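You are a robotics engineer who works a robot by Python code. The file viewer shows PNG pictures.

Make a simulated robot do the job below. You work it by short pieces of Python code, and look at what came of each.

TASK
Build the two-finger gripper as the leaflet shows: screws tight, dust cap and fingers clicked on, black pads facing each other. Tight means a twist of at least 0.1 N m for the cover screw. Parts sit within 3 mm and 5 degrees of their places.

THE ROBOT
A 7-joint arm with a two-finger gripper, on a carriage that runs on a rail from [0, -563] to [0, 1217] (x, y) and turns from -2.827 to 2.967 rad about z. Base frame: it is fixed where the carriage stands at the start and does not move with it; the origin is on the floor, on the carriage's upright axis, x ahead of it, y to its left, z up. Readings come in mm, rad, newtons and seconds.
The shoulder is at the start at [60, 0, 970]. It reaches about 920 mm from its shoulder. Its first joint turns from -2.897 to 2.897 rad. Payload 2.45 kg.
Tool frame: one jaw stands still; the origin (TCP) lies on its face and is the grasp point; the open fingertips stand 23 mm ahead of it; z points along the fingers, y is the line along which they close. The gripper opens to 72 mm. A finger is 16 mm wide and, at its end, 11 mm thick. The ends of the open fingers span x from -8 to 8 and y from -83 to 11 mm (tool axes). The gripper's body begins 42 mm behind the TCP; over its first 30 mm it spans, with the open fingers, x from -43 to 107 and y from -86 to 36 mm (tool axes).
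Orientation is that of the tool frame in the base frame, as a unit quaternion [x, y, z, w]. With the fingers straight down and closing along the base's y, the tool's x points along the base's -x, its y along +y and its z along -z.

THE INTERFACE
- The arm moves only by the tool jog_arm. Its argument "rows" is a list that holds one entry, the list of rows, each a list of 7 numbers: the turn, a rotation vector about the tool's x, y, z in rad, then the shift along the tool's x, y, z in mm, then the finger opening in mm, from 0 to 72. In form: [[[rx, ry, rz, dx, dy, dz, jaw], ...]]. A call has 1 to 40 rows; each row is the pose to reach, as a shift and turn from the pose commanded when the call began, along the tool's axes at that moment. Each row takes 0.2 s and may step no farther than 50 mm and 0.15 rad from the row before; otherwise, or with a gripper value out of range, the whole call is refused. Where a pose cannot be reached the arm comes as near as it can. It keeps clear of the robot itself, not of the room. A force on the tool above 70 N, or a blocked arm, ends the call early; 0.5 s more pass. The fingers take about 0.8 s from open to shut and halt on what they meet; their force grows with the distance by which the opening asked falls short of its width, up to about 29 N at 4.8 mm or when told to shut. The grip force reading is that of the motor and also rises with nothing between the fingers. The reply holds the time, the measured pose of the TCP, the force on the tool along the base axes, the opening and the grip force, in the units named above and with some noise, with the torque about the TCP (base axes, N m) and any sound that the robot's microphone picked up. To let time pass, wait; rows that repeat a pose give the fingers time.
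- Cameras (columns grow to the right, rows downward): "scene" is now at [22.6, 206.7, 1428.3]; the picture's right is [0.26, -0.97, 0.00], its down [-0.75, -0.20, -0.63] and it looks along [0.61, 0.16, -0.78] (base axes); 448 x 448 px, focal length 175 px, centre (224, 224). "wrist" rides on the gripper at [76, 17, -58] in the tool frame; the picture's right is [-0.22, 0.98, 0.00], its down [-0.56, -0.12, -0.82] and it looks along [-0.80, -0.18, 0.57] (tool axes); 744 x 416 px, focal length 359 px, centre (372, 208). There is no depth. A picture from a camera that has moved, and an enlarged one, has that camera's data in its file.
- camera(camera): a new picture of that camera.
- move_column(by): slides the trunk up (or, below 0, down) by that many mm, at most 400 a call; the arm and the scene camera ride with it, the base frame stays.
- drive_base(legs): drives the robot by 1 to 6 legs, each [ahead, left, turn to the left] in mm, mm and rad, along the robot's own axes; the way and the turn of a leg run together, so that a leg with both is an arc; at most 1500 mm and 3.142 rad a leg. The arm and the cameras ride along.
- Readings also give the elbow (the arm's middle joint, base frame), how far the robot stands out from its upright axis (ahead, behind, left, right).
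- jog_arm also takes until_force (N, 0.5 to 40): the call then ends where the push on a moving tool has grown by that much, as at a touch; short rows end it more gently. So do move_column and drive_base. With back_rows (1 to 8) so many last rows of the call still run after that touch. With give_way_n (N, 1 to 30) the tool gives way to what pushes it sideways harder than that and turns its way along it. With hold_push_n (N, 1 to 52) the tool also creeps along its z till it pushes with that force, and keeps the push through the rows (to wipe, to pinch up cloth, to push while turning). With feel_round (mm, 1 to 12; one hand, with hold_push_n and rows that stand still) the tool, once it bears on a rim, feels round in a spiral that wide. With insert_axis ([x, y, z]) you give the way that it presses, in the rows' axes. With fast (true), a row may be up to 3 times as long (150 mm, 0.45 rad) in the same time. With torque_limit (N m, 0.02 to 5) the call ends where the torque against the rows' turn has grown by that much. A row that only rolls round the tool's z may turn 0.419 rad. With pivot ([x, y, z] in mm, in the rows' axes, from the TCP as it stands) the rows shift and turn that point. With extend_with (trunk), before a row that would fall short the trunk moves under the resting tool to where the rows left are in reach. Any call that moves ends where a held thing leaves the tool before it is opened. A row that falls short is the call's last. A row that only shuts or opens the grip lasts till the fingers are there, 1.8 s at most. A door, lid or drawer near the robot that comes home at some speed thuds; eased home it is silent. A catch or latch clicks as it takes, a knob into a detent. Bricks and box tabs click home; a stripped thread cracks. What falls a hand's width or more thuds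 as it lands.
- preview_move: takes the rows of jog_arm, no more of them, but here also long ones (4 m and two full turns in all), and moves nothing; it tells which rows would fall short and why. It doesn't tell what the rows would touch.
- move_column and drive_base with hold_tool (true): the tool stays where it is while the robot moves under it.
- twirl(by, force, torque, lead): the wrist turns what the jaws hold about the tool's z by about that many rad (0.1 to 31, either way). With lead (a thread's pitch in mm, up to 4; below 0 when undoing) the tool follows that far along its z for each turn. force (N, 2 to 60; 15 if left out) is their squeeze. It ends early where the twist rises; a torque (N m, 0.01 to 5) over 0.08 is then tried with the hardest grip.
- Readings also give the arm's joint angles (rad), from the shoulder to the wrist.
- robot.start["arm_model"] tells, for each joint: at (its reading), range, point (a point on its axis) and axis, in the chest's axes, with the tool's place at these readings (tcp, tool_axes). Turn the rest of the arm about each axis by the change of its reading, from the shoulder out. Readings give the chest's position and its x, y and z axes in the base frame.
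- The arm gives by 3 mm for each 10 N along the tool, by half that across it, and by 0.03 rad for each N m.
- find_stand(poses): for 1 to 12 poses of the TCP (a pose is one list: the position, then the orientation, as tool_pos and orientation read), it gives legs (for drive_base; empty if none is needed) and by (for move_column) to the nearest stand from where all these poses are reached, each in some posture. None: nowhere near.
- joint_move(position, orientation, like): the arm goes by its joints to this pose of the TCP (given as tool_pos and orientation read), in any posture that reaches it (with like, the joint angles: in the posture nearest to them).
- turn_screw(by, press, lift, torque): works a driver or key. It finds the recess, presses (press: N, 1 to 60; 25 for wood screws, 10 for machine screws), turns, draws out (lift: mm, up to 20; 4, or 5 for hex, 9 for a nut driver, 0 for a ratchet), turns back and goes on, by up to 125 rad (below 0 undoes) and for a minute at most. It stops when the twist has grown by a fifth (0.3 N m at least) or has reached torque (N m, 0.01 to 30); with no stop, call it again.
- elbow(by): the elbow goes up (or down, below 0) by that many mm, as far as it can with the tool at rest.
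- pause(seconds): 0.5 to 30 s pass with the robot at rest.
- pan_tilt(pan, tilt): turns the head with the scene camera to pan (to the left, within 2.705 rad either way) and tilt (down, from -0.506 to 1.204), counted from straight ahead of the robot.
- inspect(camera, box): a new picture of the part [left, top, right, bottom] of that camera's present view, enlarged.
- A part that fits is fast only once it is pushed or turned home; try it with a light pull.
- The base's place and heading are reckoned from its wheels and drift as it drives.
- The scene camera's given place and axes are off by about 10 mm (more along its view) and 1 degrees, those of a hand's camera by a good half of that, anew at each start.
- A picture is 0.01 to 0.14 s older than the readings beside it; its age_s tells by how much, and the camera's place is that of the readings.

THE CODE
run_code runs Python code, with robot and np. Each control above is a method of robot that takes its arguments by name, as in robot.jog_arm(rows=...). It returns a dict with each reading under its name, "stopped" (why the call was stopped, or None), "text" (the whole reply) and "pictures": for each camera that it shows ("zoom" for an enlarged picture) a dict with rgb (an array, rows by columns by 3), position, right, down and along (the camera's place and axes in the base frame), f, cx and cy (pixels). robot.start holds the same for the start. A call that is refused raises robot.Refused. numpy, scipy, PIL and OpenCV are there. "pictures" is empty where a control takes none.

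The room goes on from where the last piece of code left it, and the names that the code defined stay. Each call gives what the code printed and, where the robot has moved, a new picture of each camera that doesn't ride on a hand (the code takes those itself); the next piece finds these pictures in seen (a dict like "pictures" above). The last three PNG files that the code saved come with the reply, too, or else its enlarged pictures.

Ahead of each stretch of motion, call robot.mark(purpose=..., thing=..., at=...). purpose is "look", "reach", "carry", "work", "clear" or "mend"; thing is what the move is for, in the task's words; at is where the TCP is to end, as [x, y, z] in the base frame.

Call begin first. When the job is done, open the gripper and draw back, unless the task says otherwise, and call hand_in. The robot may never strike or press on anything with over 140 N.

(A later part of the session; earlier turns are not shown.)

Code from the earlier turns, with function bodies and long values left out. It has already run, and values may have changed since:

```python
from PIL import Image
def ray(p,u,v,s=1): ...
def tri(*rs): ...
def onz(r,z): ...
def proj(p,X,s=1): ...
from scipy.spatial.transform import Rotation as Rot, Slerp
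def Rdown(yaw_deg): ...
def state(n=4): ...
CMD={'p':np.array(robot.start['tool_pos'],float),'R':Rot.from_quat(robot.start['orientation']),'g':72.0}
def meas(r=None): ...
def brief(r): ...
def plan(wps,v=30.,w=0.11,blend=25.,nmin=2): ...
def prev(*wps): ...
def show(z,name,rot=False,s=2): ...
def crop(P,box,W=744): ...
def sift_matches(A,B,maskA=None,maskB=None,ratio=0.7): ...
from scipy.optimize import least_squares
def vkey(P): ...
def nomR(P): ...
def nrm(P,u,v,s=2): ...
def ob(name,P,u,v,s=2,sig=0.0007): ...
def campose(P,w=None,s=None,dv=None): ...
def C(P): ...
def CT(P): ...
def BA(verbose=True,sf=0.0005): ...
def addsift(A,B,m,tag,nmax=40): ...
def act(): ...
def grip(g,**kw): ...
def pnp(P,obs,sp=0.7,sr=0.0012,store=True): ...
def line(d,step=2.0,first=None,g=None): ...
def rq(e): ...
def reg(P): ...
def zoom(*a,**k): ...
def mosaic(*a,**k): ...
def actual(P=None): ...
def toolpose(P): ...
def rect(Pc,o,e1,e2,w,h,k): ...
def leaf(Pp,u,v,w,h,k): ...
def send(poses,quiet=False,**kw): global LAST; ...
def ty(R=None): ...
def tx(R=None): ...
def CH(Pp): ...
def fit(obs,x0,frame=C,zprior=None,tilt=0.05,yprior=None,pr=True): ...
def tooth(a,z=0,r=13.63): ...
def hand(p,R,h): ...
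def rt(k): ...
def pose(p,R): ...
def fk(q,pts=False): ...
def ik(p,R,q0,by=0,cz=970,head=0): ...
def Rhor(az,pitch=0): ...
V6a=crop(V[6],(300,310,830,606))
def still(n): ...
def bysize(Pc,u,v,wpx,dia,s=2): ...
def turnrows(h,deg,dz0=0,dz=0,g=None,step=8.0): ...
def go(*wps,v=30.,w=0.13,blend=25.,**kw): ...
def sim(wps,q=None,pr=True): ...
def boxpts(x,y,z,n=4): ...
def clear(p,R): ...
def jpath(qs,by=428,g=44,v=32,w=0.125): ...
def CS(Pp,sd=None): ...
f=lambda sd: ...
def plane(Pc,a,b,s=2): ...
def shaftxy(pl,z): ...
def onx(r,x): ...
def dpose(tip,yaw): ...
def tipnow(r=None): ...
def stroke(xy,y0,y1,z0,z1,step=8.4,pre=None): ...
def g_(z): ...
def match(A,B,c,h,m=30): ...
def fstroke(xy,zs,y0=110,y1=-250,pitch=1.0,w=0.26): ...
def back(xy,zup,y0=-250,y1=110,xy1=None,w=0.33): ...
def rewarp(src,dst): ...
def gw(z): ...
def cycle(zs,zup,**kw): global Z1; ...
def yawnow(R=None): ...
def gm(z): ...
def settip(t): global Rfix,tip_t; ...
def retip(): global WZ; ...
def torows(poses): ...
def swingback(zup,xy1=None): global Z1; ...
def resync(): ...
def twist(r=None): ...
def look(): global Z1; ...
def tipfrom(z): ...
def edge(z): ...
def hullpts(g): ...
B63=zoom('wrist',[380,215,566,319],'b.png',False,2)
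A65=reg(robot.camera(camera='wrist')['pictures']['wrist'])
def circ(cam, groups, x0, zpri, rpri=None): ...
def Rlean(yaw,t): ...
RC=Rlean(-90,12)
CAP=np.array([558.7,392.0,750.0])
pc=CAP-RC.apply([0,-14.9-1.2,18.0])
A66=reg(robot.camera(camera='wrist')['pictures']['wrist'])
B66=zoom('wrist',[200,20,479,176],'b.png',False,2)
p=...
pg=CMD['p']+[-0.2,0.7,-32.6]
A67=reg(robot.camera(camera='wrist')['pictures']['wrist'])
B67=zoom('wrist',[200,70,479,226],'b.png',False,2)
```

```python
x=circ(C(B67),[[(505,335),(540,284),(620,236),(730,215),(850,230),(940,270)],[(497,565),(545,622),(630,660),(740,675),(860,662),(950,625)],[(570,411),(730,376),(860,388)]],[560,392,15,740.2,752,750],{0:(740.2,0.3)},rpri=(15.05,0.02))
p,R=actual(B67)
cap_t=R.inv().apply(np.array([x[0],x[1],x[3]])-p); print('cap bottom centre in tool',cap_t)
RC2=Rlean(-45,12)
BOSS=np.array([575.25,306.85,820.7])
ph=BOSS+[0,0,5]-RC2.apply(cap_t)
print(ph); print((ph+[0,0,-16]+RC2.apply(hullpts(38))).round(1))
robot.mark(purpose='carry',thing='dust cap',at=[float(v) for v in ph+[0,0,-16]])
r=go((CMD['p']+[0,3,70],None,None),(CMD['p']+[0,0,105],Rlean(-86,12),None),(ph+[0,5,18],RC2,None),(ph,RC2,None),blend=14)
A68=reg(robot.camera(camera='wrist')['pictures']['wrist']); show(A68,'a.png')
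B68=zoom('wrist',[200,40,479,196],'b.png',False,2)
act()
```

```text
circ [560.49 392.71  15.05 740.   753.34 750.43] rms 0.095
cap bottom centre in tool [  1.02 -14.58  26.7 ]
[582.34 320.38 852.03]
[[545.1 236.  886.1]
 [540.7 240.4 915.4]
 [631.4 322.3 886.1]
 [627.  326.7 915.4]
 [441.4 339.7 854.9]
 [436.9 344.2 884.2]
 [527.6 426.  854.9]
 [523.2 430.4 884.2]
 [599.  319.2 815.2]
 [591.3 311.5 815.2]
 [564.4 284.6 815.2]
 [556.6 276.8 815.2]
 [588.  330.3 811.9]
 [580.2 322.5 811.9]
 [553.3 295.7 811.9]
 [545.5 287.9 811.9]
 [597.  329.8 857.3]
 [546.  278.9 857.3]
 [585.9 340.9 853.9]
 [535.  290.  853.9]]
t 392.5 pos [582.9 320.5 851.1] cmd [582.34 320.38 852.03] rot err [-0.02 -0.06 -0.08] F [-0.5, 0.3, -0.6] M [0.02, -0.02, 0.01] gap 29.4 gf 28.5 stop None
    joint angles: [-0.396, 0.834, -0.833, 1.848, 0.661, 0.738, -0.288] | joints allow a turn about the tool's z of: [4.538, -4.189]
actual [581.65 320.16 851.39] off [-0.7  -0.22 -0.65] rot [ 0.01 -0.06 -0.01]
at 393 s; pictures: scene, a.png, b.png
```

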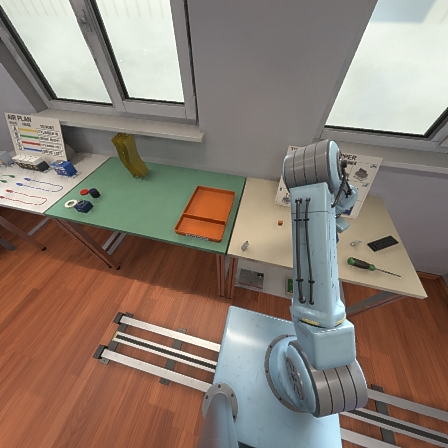

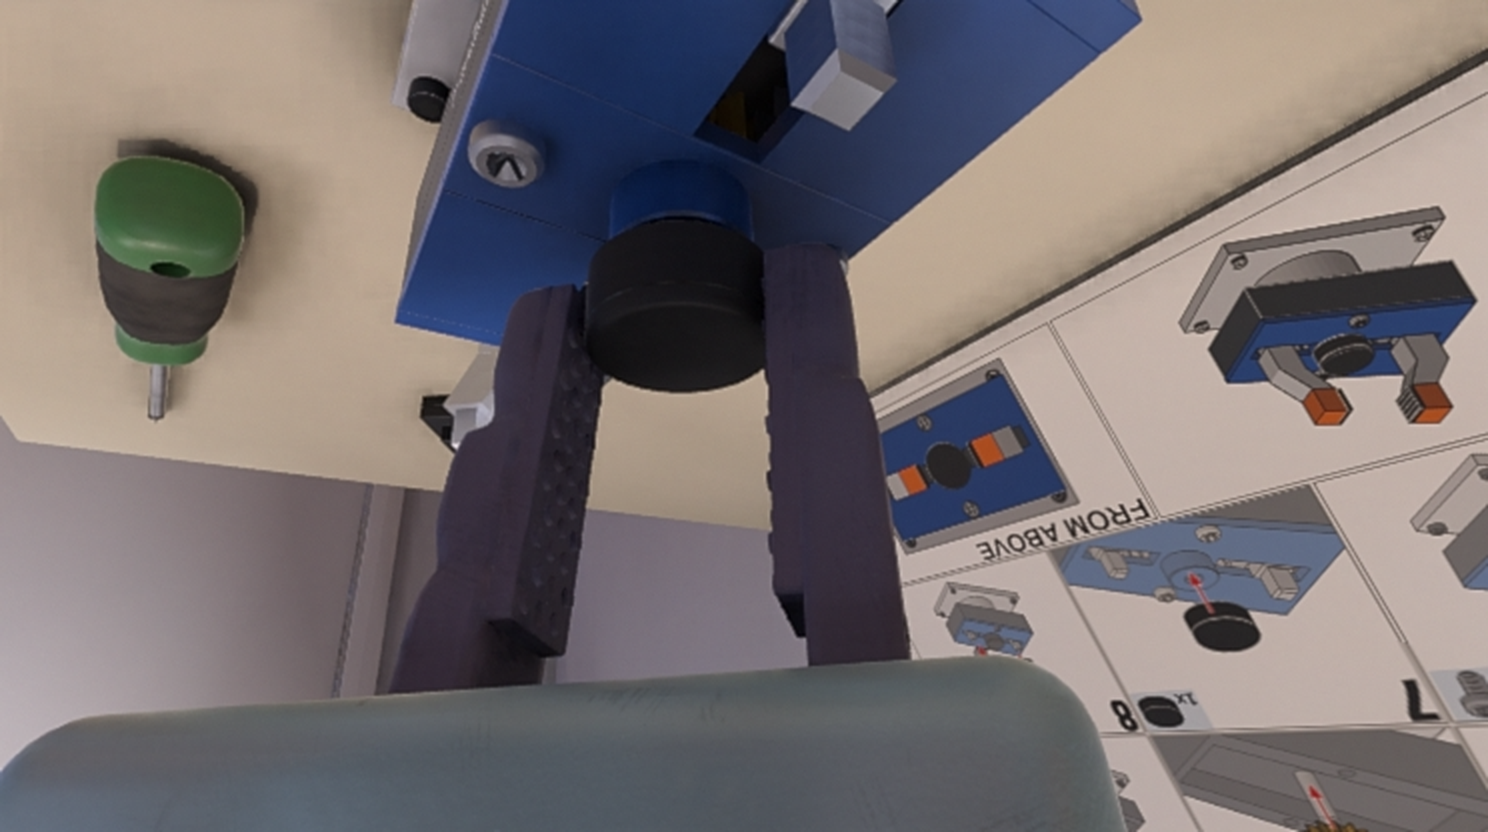

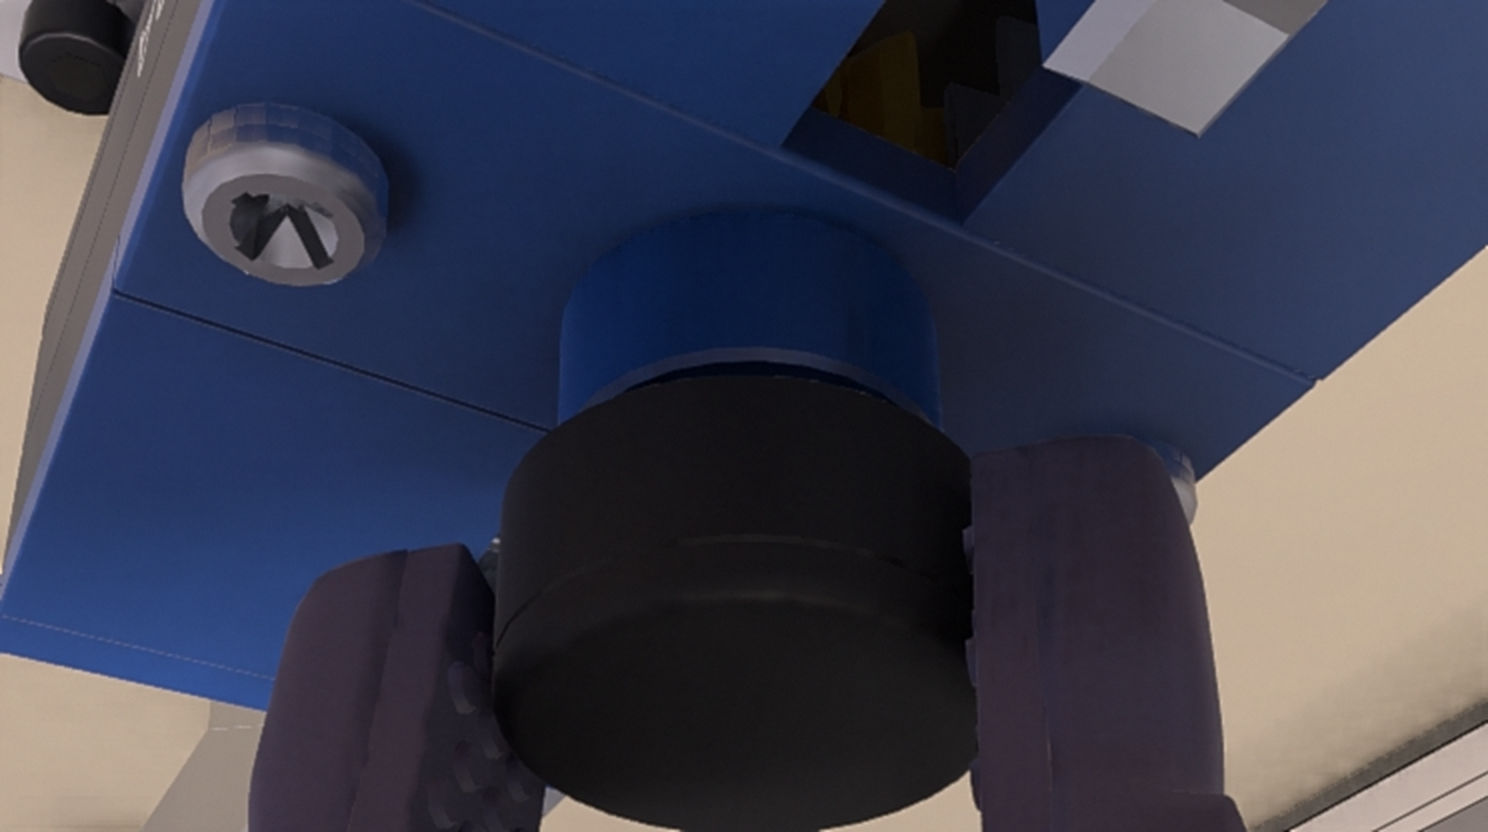

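```python
p,R=pnp(A68,[((611.25,368.85,809.7),A68,1142,19),((539.25,244.85,809.7),A68,396,323),((545.23,306.8,814.5),B68,283,229),((568.95,320.85,809.7),B68,780,148),((581.55,320.85,809.7),B68,961,225),((611.25,320.85,809.7),B68,1320,381)])
print('cap',p+R.apply(cap_t))
x=circ(C(B68),[[(570,295),(610,252),(680,217),(760,208),(850,230),(915,283)],[(590,402),(660,359),(750,347),(850,363),(915,400)]],[575,307,12,809.7,820],{0:(809.7,0.1)})
x=circ(C(B68),[[(505,495),(548,432),(630,389),(740,375),(850,387),(940,427)],[(497,725),(545,783),(630,818),(860,822),(950,785)]],[575,307,15,825,838],{0:((p+R.apply(cap_t))[2],0.1)})
```

```text
pnp dv [ 0.29 -0.82  0.02] [ 0.17 -0.14 -0.1 ] res [ 2.45 -0.21  0.91 -3.82  1.39 -2.63 -1.48  2.41 -1.45  2.68 -2.52  1.02]
cap [574.91 305.9  825.01]
circ [575.38 305.61  12.   809.7  819.99] rms 0.09
circ [574.83 306.12  15.05 825.01 838.4 ] rms 0.09
at 393 s; pictures: none, as the robot has not moved
```

```python
z0=CMD['p'][2]
robot.mark(purpose='work',thing='dust cap',at=[float(v) for v in CMD['p']+[0.5,-0.4,-15.3]])
r=send(line([0,0,-18],2.0,first=[0.5,-0.4,-1]),until_force=8)
print('down',z0-CMD['p'][2])
B69=zoom('wrist',[200,40,479,196],'b.png',False,2); p,R=act(); print(p+R.apply(cap_t))
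```

```text
t 394.1 pos [581.6 319.6 849. ] cmd [582.84 319.98 849.35] rot err [ 0.06 -0.21 -0.17] F [-0.1, 0.3, -0.5] M [-0.03, -0.01, 0.0] gap 29.4 gf 28.3 stop stopped in row 5: the force on the tool changed by as much as was asked; the commanded pose now lies on the row's line, as far along as the tool got
    joint angles: [-0.393, 0.838, -0.826, 1.848, 0.667, 0.731, -0.288] | joints allow a turn about the tool's z of: [4.538, -4.189] | stopped in row 5: the force on the tool changed by as much as was asked; the commanded pose now lies on the row's line, as far along as the tool got
down 2.6842105263158373
actual [581.76 320.54 848.17] off [-1.09  0.57 -1.18] rot [ 0.09 -0.19 -0.12]
[574.72 307.07 821.8 ]
at 394 s; pictures: scene, b.png
```

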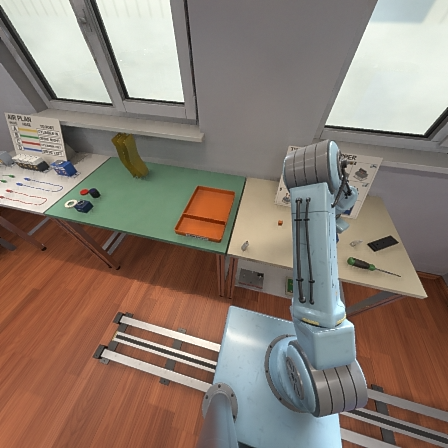

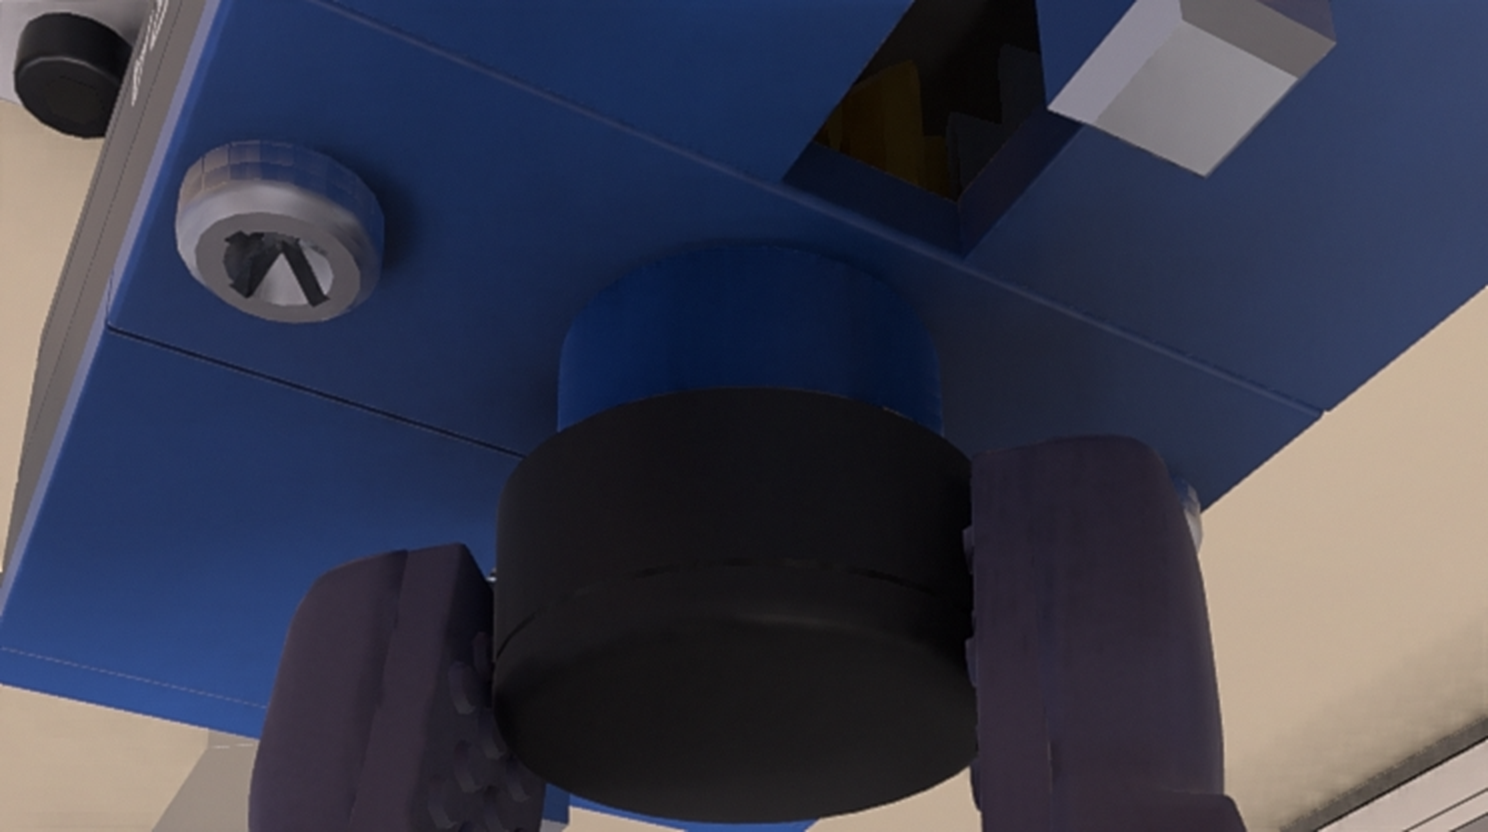

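```python
B70=zoom('wrist',[255,80,441,184],None)
a=B70['rgb'].astype(float); a=np.clip(a/ np.percentile(a,97),0,1)**0.6*255
Image.fromarray(a.astype(np.uint8)).resize((1488,832),Image.LANCZOS).save('a.png')
B71=zoom('wrist',[255,110,441,214],None)
a=B71['rgb'].astype(float); a=np.clip(a/ np.percentile(a,90),0,1)**0.6*255
Image.fromarray(a.astype(np.uint8)).resize((1488,832),Image.LANCZOS).save('b.png')
```

```text
at 394 s; pictures: a.png, b.png
```

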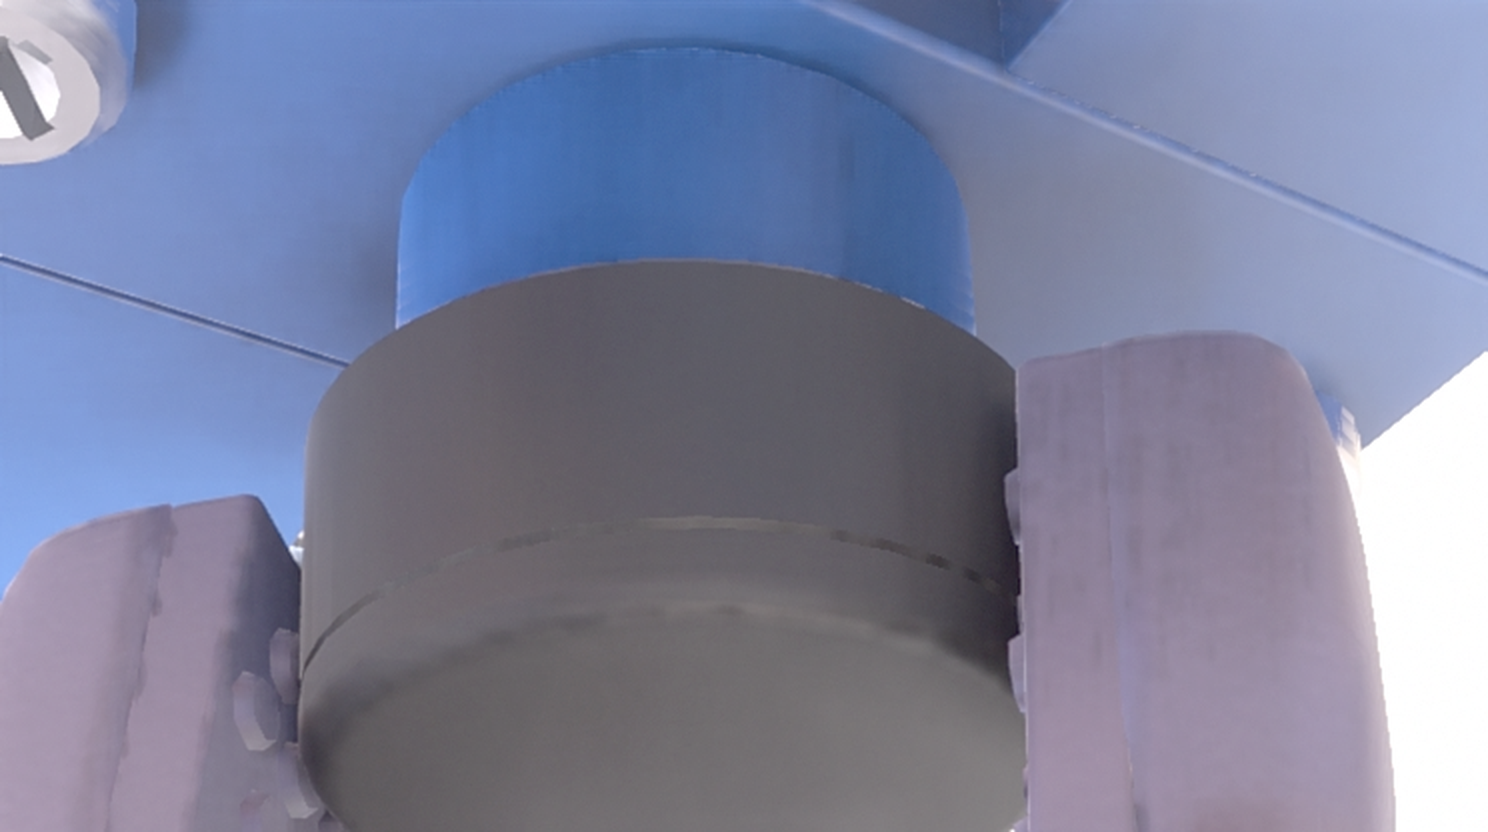

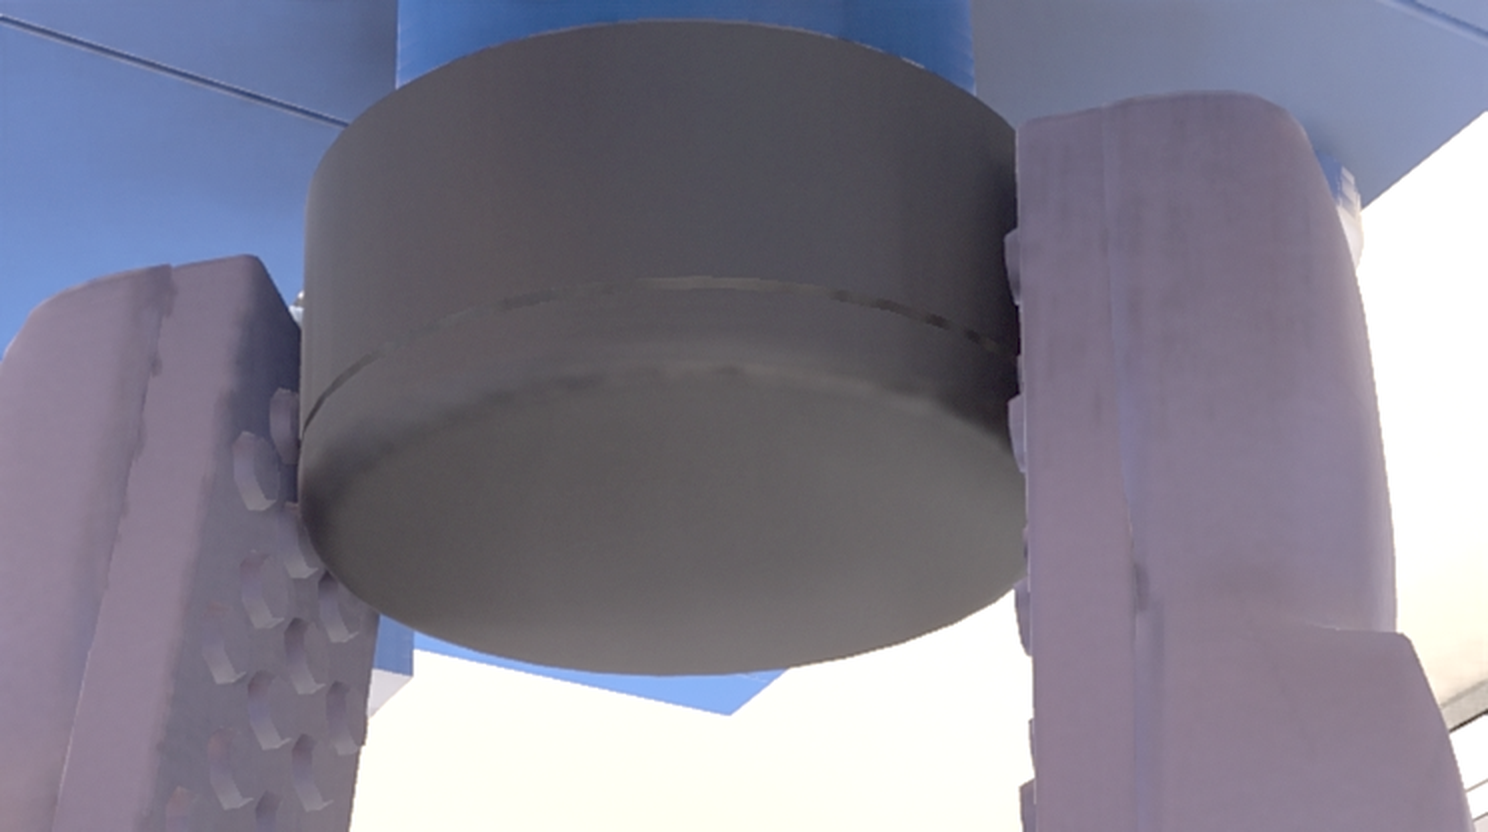

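```python
p,R=pnp(B69,[((545.23,306.8,814.5),B69,277,267),((568.95,320.85,809.7),B69,783,181),((581.55,320.85,809.7),B69,966,258),((611.25,320.85,809.7),B69,1326,412),((611.25,244.85,809.7),B71,732,715)])
print('p',p,'cap(untilted)',p+R.apply(cap_t))
xb=circ(C(B70),[[(404,195),(440,135),(520,79),(600,54),(685,47),(780,60),(880,102),(940,160),(963,205)]],[575,307,12,809.7],{0:(809.7,0.1)})
obs=[(0,B70,q) for q in [(312,420),(349,366),(398,327),(500,284),(660,259),(800,270),(900,297),(976,336),(1014,370)]]+[(10.5,B71,q) for q in [(320,400),(370,360),(520,300),(700,280),(850,297),(935,320),(990,347)]]+[(13.4,B71,q) for q in [(300,510),(325,568),(380,613),(450,643),(560,668),(660,675),(790,668),(900,644),(1014,589)]]
def capfit(obs,r0,x0):
    def f(x):
        Rc=Rot.from_rotvec(x[3]*ty(RC2)); out=[]
        for h,Pp,q in obs:
            o,d=ray(C(Pp),*q,2); o=Rc.inv().apply(o-x[:3]); d=Rc.inv().apply(d); X=o+d*(h-o[2])/d[2]; out.append(np.hypot(*X[:2])-r0)
        return out
    s=least_squares(f,[*x0,0]); print('r',r0,s.x[:3],np.degrees(s.x[3]),np.sqrt(np.mean(s.fun**2)),'tool',R.inv().apply(s.x[:3]-p)); return s.x
for r0 in (14.95,15.05,15.15): xc=capfit(obs,r0,[575,307,822])
```

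```text
pnp dv [ 0.56 -2.16 -0.24] [ 0.07 -0.07 -0.02] res [ 0.51 -3.76 -1.43  2.29 -0.59  2.33  0.8   0.97  1.1  -2.2 ]
p [582.32 318.39 847.94] cap(untilted) [575.31 304.95 821.53]
circ [575.36 305.21  12.07 809.7 ] rms 0.028
r 14.95 [574.5  305.82 821.99] 4.561903961789493 0.21087074920466092 tool [  2.09 -14.54  26.01]
r 15.05 [574.7  305.48 821.75] 4.613587884180039 0.2228856667472526 tool [  1.77 -14.64  26.32]
r 15.15 [574.9  305.13 821.52] 4.6645244113057505 0.23634606623702245 tool [  1.44 -14.75  26.63]
at 394 s; pictures: none, as the robot has not moved
```

```python
cap_t=np.array([1.9,-14.6,26.2])
c0=CMD['p']+CMD['R'].apply(cap_t)
e1=np.array([-0.7071,0.7071,0]); e2=np.array([0.7071,0.7071,0])
def cpose(a,b,dz,t,g=23):
    R=Rlean(-45,12+t); return (c0+a*e1+b*e2+[0,0,dz]-R.apply(cap_t),R,g)
ps=[cpose(-0.5,0.3,-1.0,0),cpose(0,0.3,-1.8,0),cpose(0.5,0.3,-2.4,0),cpose(0.9,0.3,-3.2,1),cpose(0.7,0.3,-4.3,2.5),cpose(0.4,0.3,-5.8,4.3),cpose(0.3,0.3,-7.5,4.3),cpose(0.3,0.3,-9.5,4.3),cpose(0.3,0.3,-11.5,4.3)]
r=send(ps,until_force=9)
print('down',(CMD['p']+CMD['R'].apply(cap_t)-c0))
B72=zoom('wrist',[200,40,479,196],'b.png',False,2); p,R=act(); print(p+R.apply(cap_t))
```

```text
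t 396.1 pos [580.6 322.3 839.4] cmd [581.47 321.78 837.51] rot err [-0.02  0.12 -0.16] F [-1.1, 2.0, 2.6] M [0.04, 0.06, -0.03] gap 29.4 gf 28.0 stop None
    joint angles: [-0.414, 0.841, -0.812, 1.895, 0.754, 0.597, -0.283] | joints allow a turn about the tool's z of: [4.014, -4.363]
down [  0.     0.42 -11.5 ]
actual [580.4  322.46 838.74] off [-1.07  0.69  1.23] rot [ 0.01  0.14 -0.18]
[573.88 308.25 813.07]
at 396 s; pictures: scene, b.png
```

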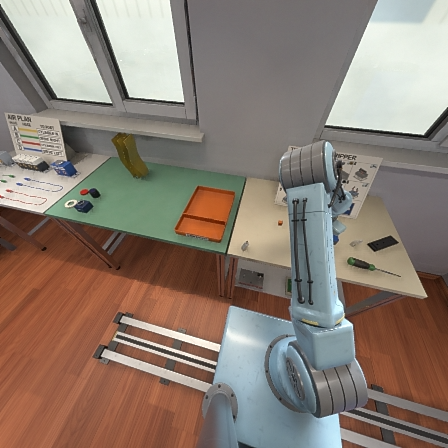

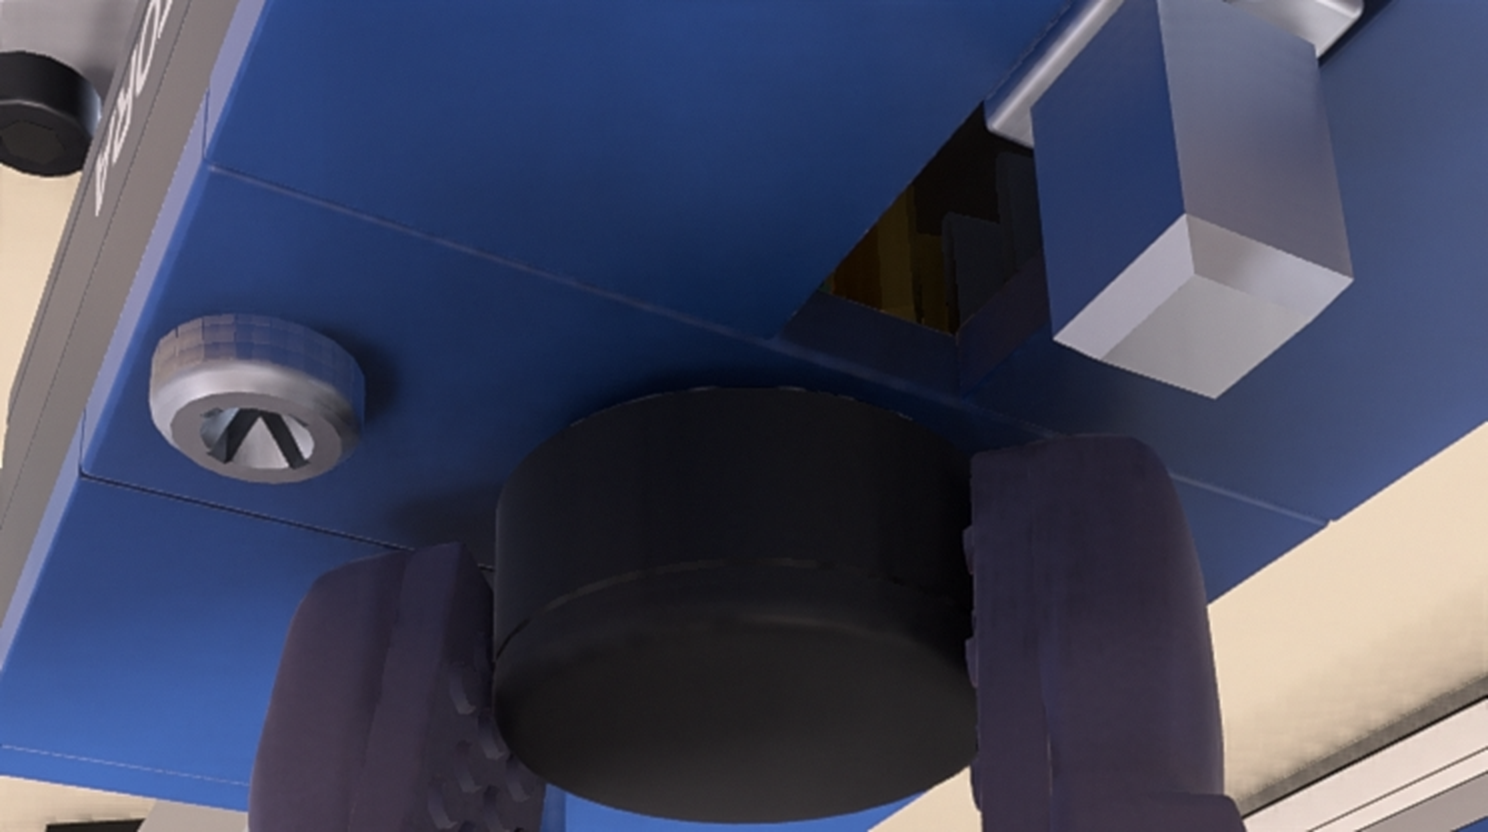

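```python
r=send(line([-0.1,0.2,-6.5],1.7))
B73=zoom('wrist',[200,40,479,196],'b.png',False,2); p,R=act(); print(p+R.apply(cap_t))
```

```text
t 397.1 pos [580.5 323.5 837.9] cmd [581.37 321.98 831.01] rot err [-0.52  0.06 -0.36] F [-0.9, 5.3, 18.2] M [-0.22, 0.23, -0.05] gap 29.4 gf 28.0 stop None
    joint angles: [-0.417, 0.846, -0.812, 1.897, 0.757, 0.588, -0.279] | joints allow a turn about the tool's z of: [4.014, -4.363] | heard: snap
actual [579.71 323.75 837.  ] off [-1.66  1.77  5.99] rot [-0.43  0.1  -0.28]
[573.19 309.35 811.44]
at 397 s; pictures: scene, b.png
```

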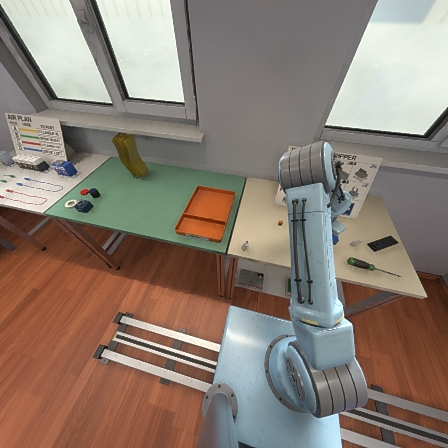

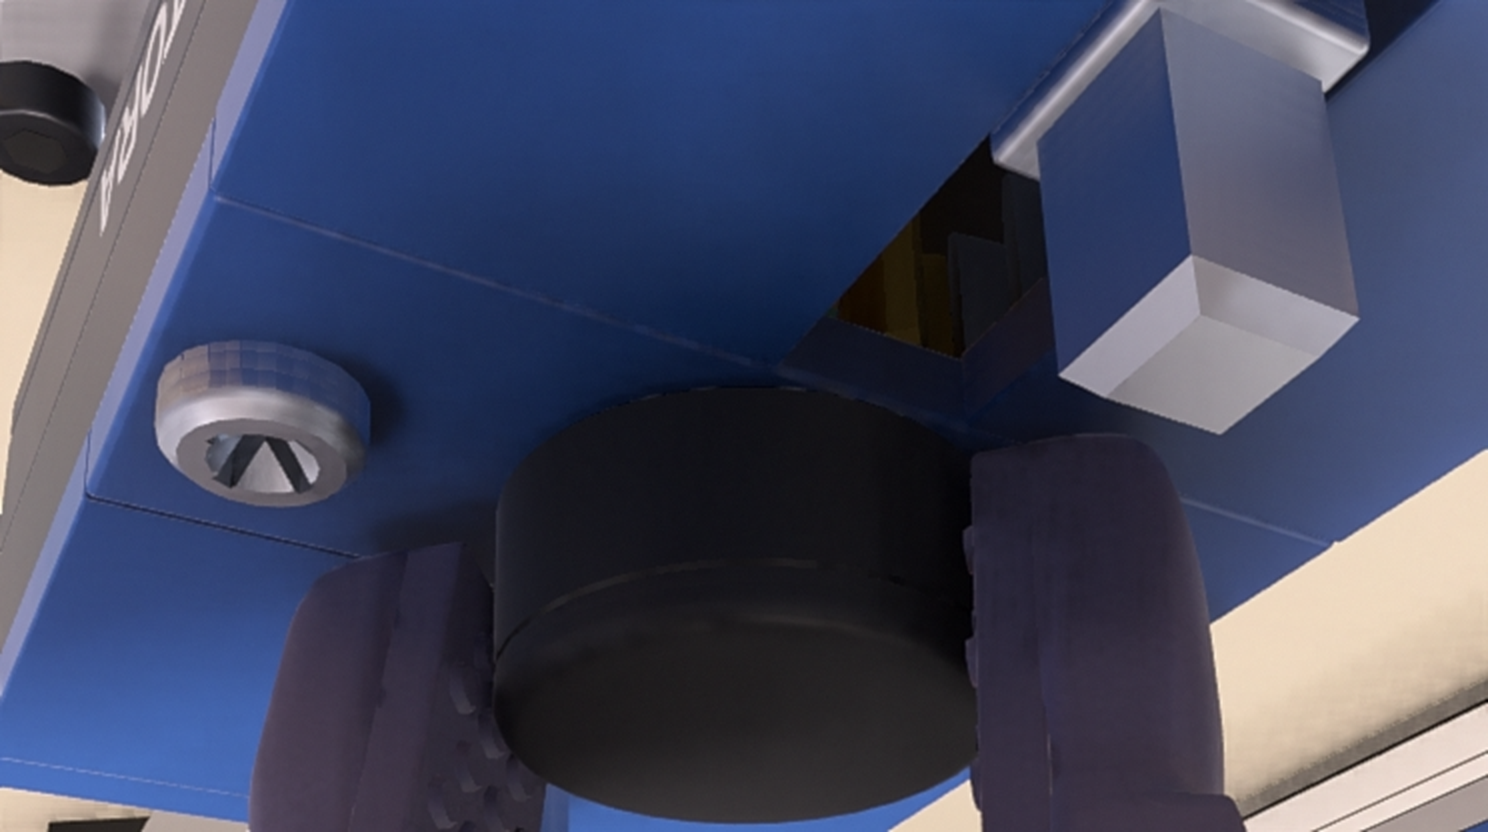

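```python
r=send(line([0,0,6.9],2.4))
B74=zoom('wrist',[200,40,479,196],'b.png',False,2)
def fm(k,d):
    a,b,z1,z2,z3,e,s,z4,t,z5=d
    lv,i,j=k
    return {'b':(i*a,j*b,0),'m':(i*a,j*b,z1),'k':(i*a,j*b,z2),'s':(e+i*a,j*b,z3),'u':(e+i*s,j*s,z3),'c':(e+i*s,j*s,z4),'t':(e+i*t,j*t,z5)}[lv]
oA=[(('b',1,-1),B63,668,88),(('b',1,1),B63,520,162),(('b',-1,-1),B63,788,152),(('m',1,-1),B63,694,238),(('k',1,-1),B63,708,313),(('k',1,1),B63,546,383),(('k',-1,-1),B63,832,376),(('s',1,-1),B63,664,505),(('s',-1,-1),B63,776,554),(('u',1,-1),B63,651,532),(('u',-1,-1),B63,717,560),(('c',1,-1),B63,678,702),(('c',-1,-1),B63,744,727),(('t',1,-1),B63,679,730),(('t',-1,-1),B63,724,747),(('t',-1,1),B63,645,773),(('t',1,1),B63,601,756),(('s',1,-1),A65,1400,369),(('s',1,1),A65,1457,424)]
oB=[(k,V6a,u,v) for k,u,v in [(('b',-1,1),593,60),(('b',1,1),804,144),(('m',-1,1),537,181),(('m',1,1),752,261),(('k',-1,1),505,239),(('k',1,1),731,317),(('k',-1,-1),481,369),(('s',-1,1),606,484),(('s',1,1),797,546),(('s',1,-1),759,662),(('s',-1,-1),576,605),(('u',-1,1),641,526),(('u',1,1),748,559),(('c',-1,1),587,655),(('c',1,1),700,691),(('c',-1,-1),569,722),(('c',1,-1),679,755),(('t',-1,1),594,685),(('t',1,1),673,708),(('t',1,-1),659,757),(('t',-1,-1),581,734)]]
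def f(x):
    out=[]
    for ob,q in ((oA,x[10:13]),(oB,x[13:16])):
        for k,Pp,u,v in ob:
            X=np.array([q[0],q[1],740.2])+Rot.from_euler('z',q[2],degrees=True).apply(fm(k,x[:10])); o,d=ray(C(Pp),u,v,2); out+=list(np.cross(X-o,d))
    return out
s=least_squares(f,[7.5,8.5,14,21,42,12,4.3,54,3,56,586,148,-143,440,633,-38]); FD=s.x[:10]; FA=s.x[10:13]; FB=s.x[13:16]
print(FD,FA,FB,np.sqrt(np.mean(s.fun**2)))
```

```text
t 398.0 pos [580.6 323.5 838. ] cmd [581.37 321.98 837.91] rot err [-0.33  0.23 -0.36] F [-0.8, 1.8, 0.1] M [-0.12, 0.04, -0.05] gap 29.4 gf 27.9 stop None
    joint angles: [-0.415, 0.843, -0.812, 1.897, 0.754, 0.592, -0.279] | joints allow a turn about the tool's z of: [4.014, -4.363]
[ 7.91  8.38 14.62 21.62 41.5  11.76  4.27 55.07  3.15 56.67] [ 587.55  147.76 -144.04] [444.06 635.04 -47.99] 0.29212937093820474
at 398 s; pictures: scene, b.png
```

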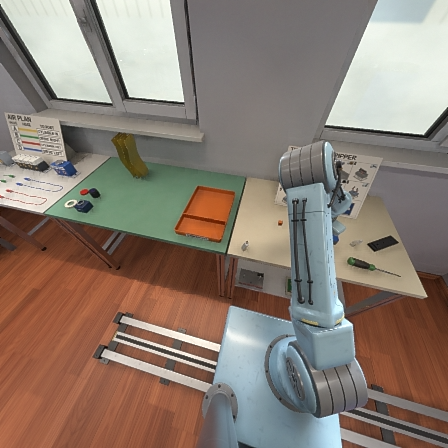

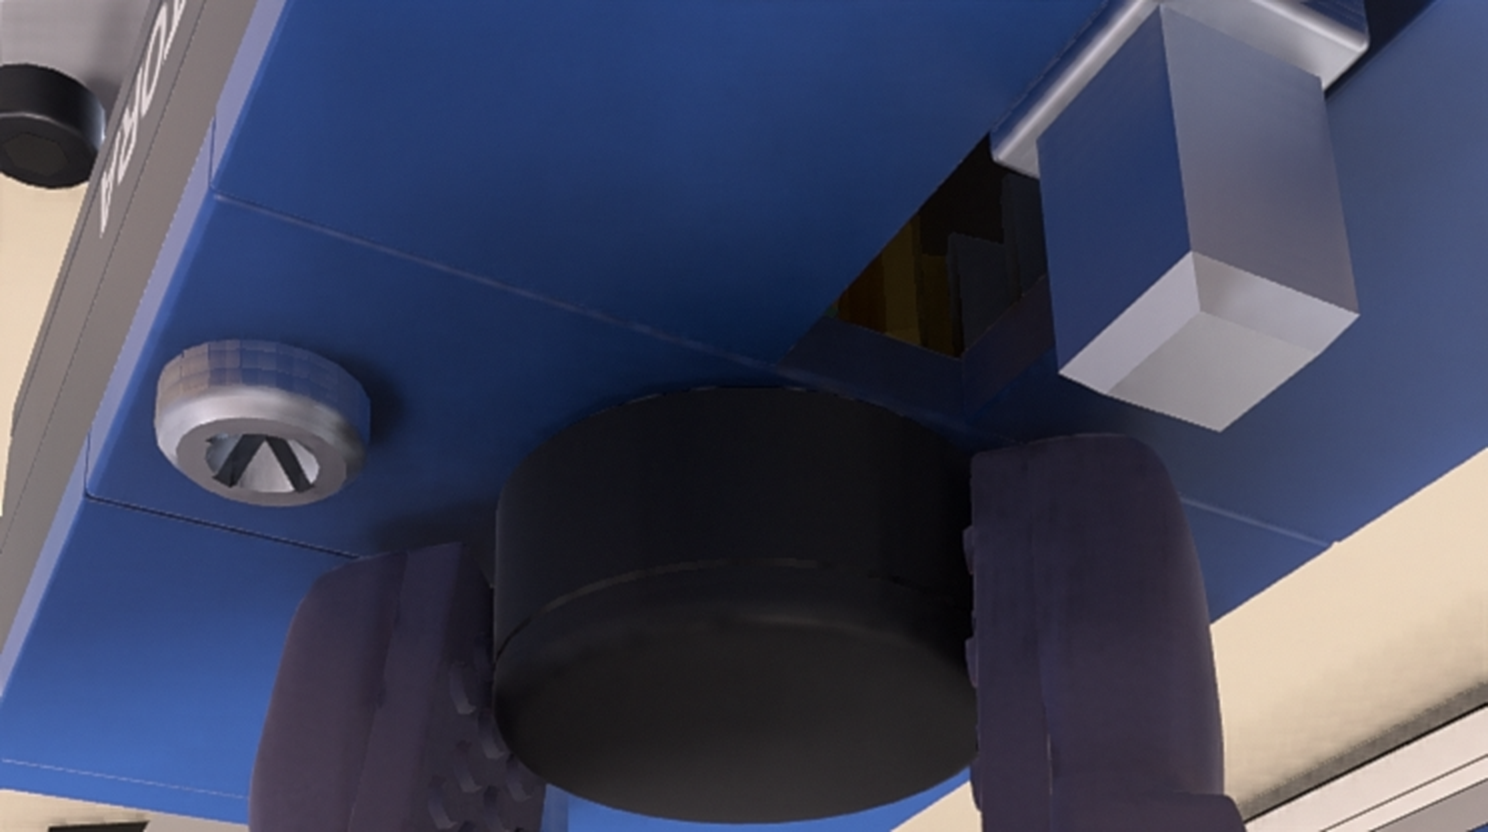

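```python
ps=line([0,0,1.6],2.4); r=send(ps+ps)
B74=zoom('wrist',[200,40,479,196],'b.png',False,2)
```

```text
t 398.5 pos [580.6 323.4 838. ] cmd [581.37 321.98 839.51] rot err [-0.11  0.16 -0.28] F [-0.2, 3.4, -1.3] M [-0.11, 0.06, -0.05] gap 29.4 gf 28.3 stop None
    joint angles: [-0.415, 0.843, -0.81, 1.897, 0.754, 0.593, -0.281] | joints allow a turn about the tool's z of: [4.014, -4.363]
at 399 s; pictures: scene, b.png
```

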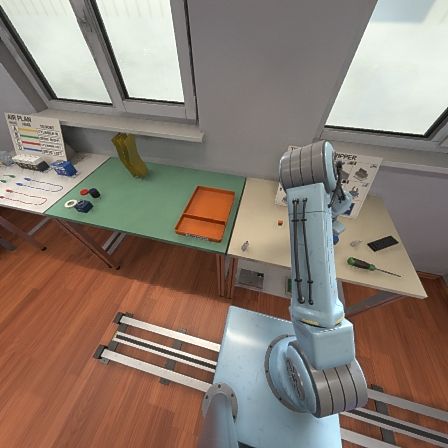

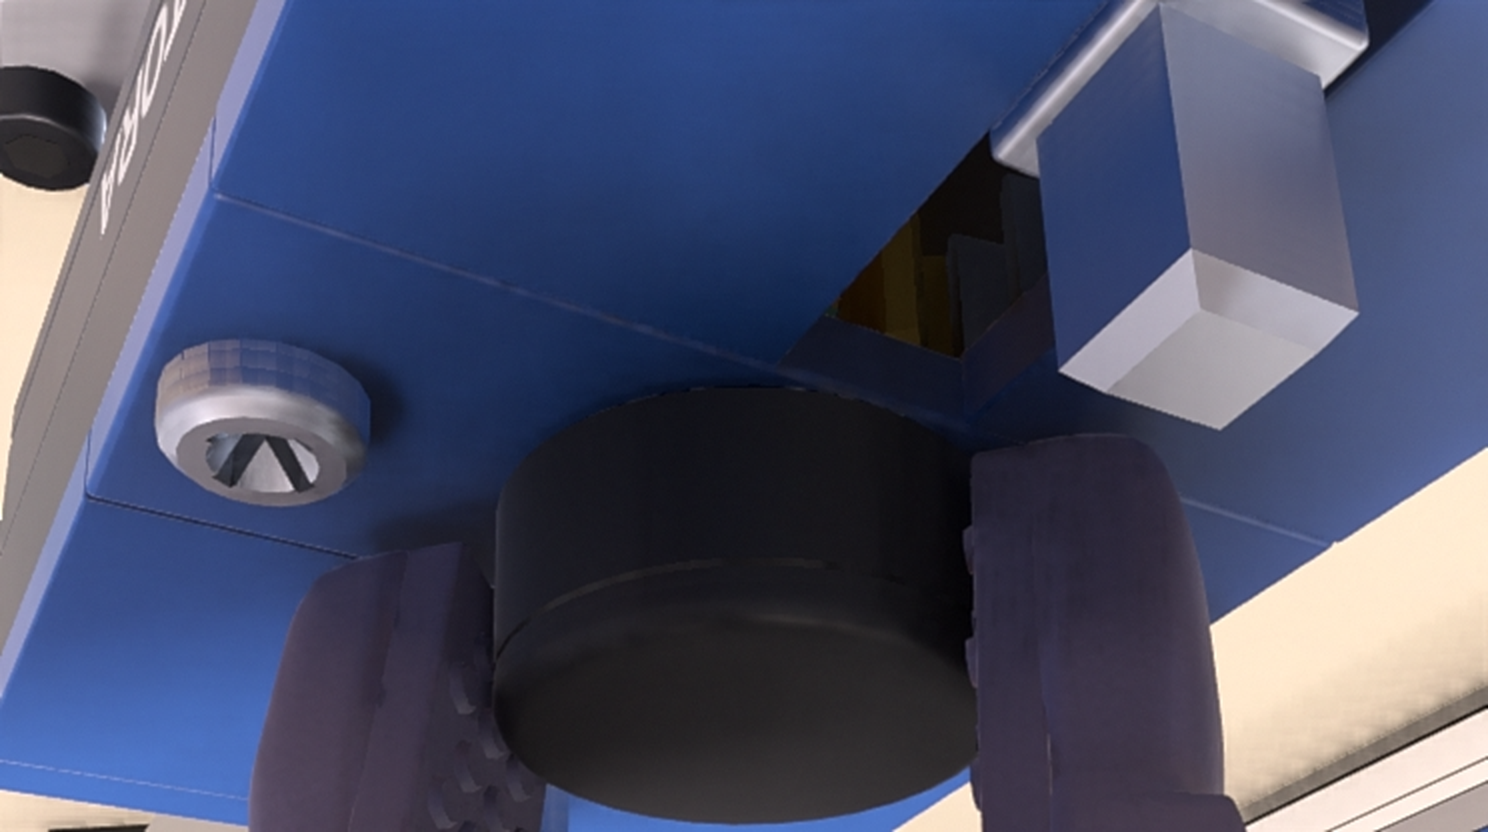

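```python
robot.mark(purpose='clear',thing='dust cap',at=[582.5,323,865])
r=send([(CMD['p']+0.5*e2+[0,0.5,0],CMD['R'],34),(CMD['p']+1.6*e2+[0,0.8,1],CMD['R'],37)])
def fgrasp(F,yaw,clear=1.0):
    R=Rdown(yaw); u=np.array([np.cos(np.radians(F[2])),np.sin(np.radians(F[2])),0])
    return np.array([F[0],F[1],740.2+33])+2.5*u+(FD[1]+clear)*ty(R),R
pg,RA=fgrasp(FA,FA[2]+180)
robot.mark(purpose='reach',thing='finger',at=[float(v) for v in pg])
r=go((CMD['p']+[0,0,36],None,37),([581,190,868],Rlean(20,3),30),(pg+3*ty(RA)+[0,0,72],RA,30),(pg+3*ty(RA)+[0,0,42],RA,30),w=0.14,blend=16)
A75=reg(robot.camera(camera='wrist')['pictures']['wrist']); show(A75,'a.png')
B75=zoom('wrist',[200,0,479,156],'b.png',False,2)
act()
```

```text
t 399.8 pos [582.4 323.4 840.7] cmd [582.5  323.91 840.51] rot err [-0.04 -0.26 -0.28] F [1.0, -0.3, 0.5] M [-0.01, -0.03, -0.06] gap 37.0 gf 0.1 stop None
    joint angles: [-0.417, 0.836, -0.81, 1.897, 0.756, 0.59, -0.278] | joints allow a turn about the tool's z of: [4.014, -4.363]
t 403.3 pos [577.3 154.6 815.3] cmd [578.25 156.31 815.2 ] rot err [ 0.14 -0.07 -0.32] F [0.1, -0.3, 0.3] M [0.01, 0.02, -0.03] gap 31.3 gf 0.1 stop None
    joint angles: [0.279, 0.892, -0.339, 1.515, 0.126, 0.93, -1.635] | joints allow a turn about the tool's z of: [6.109, -2.094]
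actual [576.94 154.78 814.63] off [-1.31 -1.53 -0.57] rot [ 0.14 -0.08 -0.18]
at 403 s; pictures: scene, a.png, b.png
```

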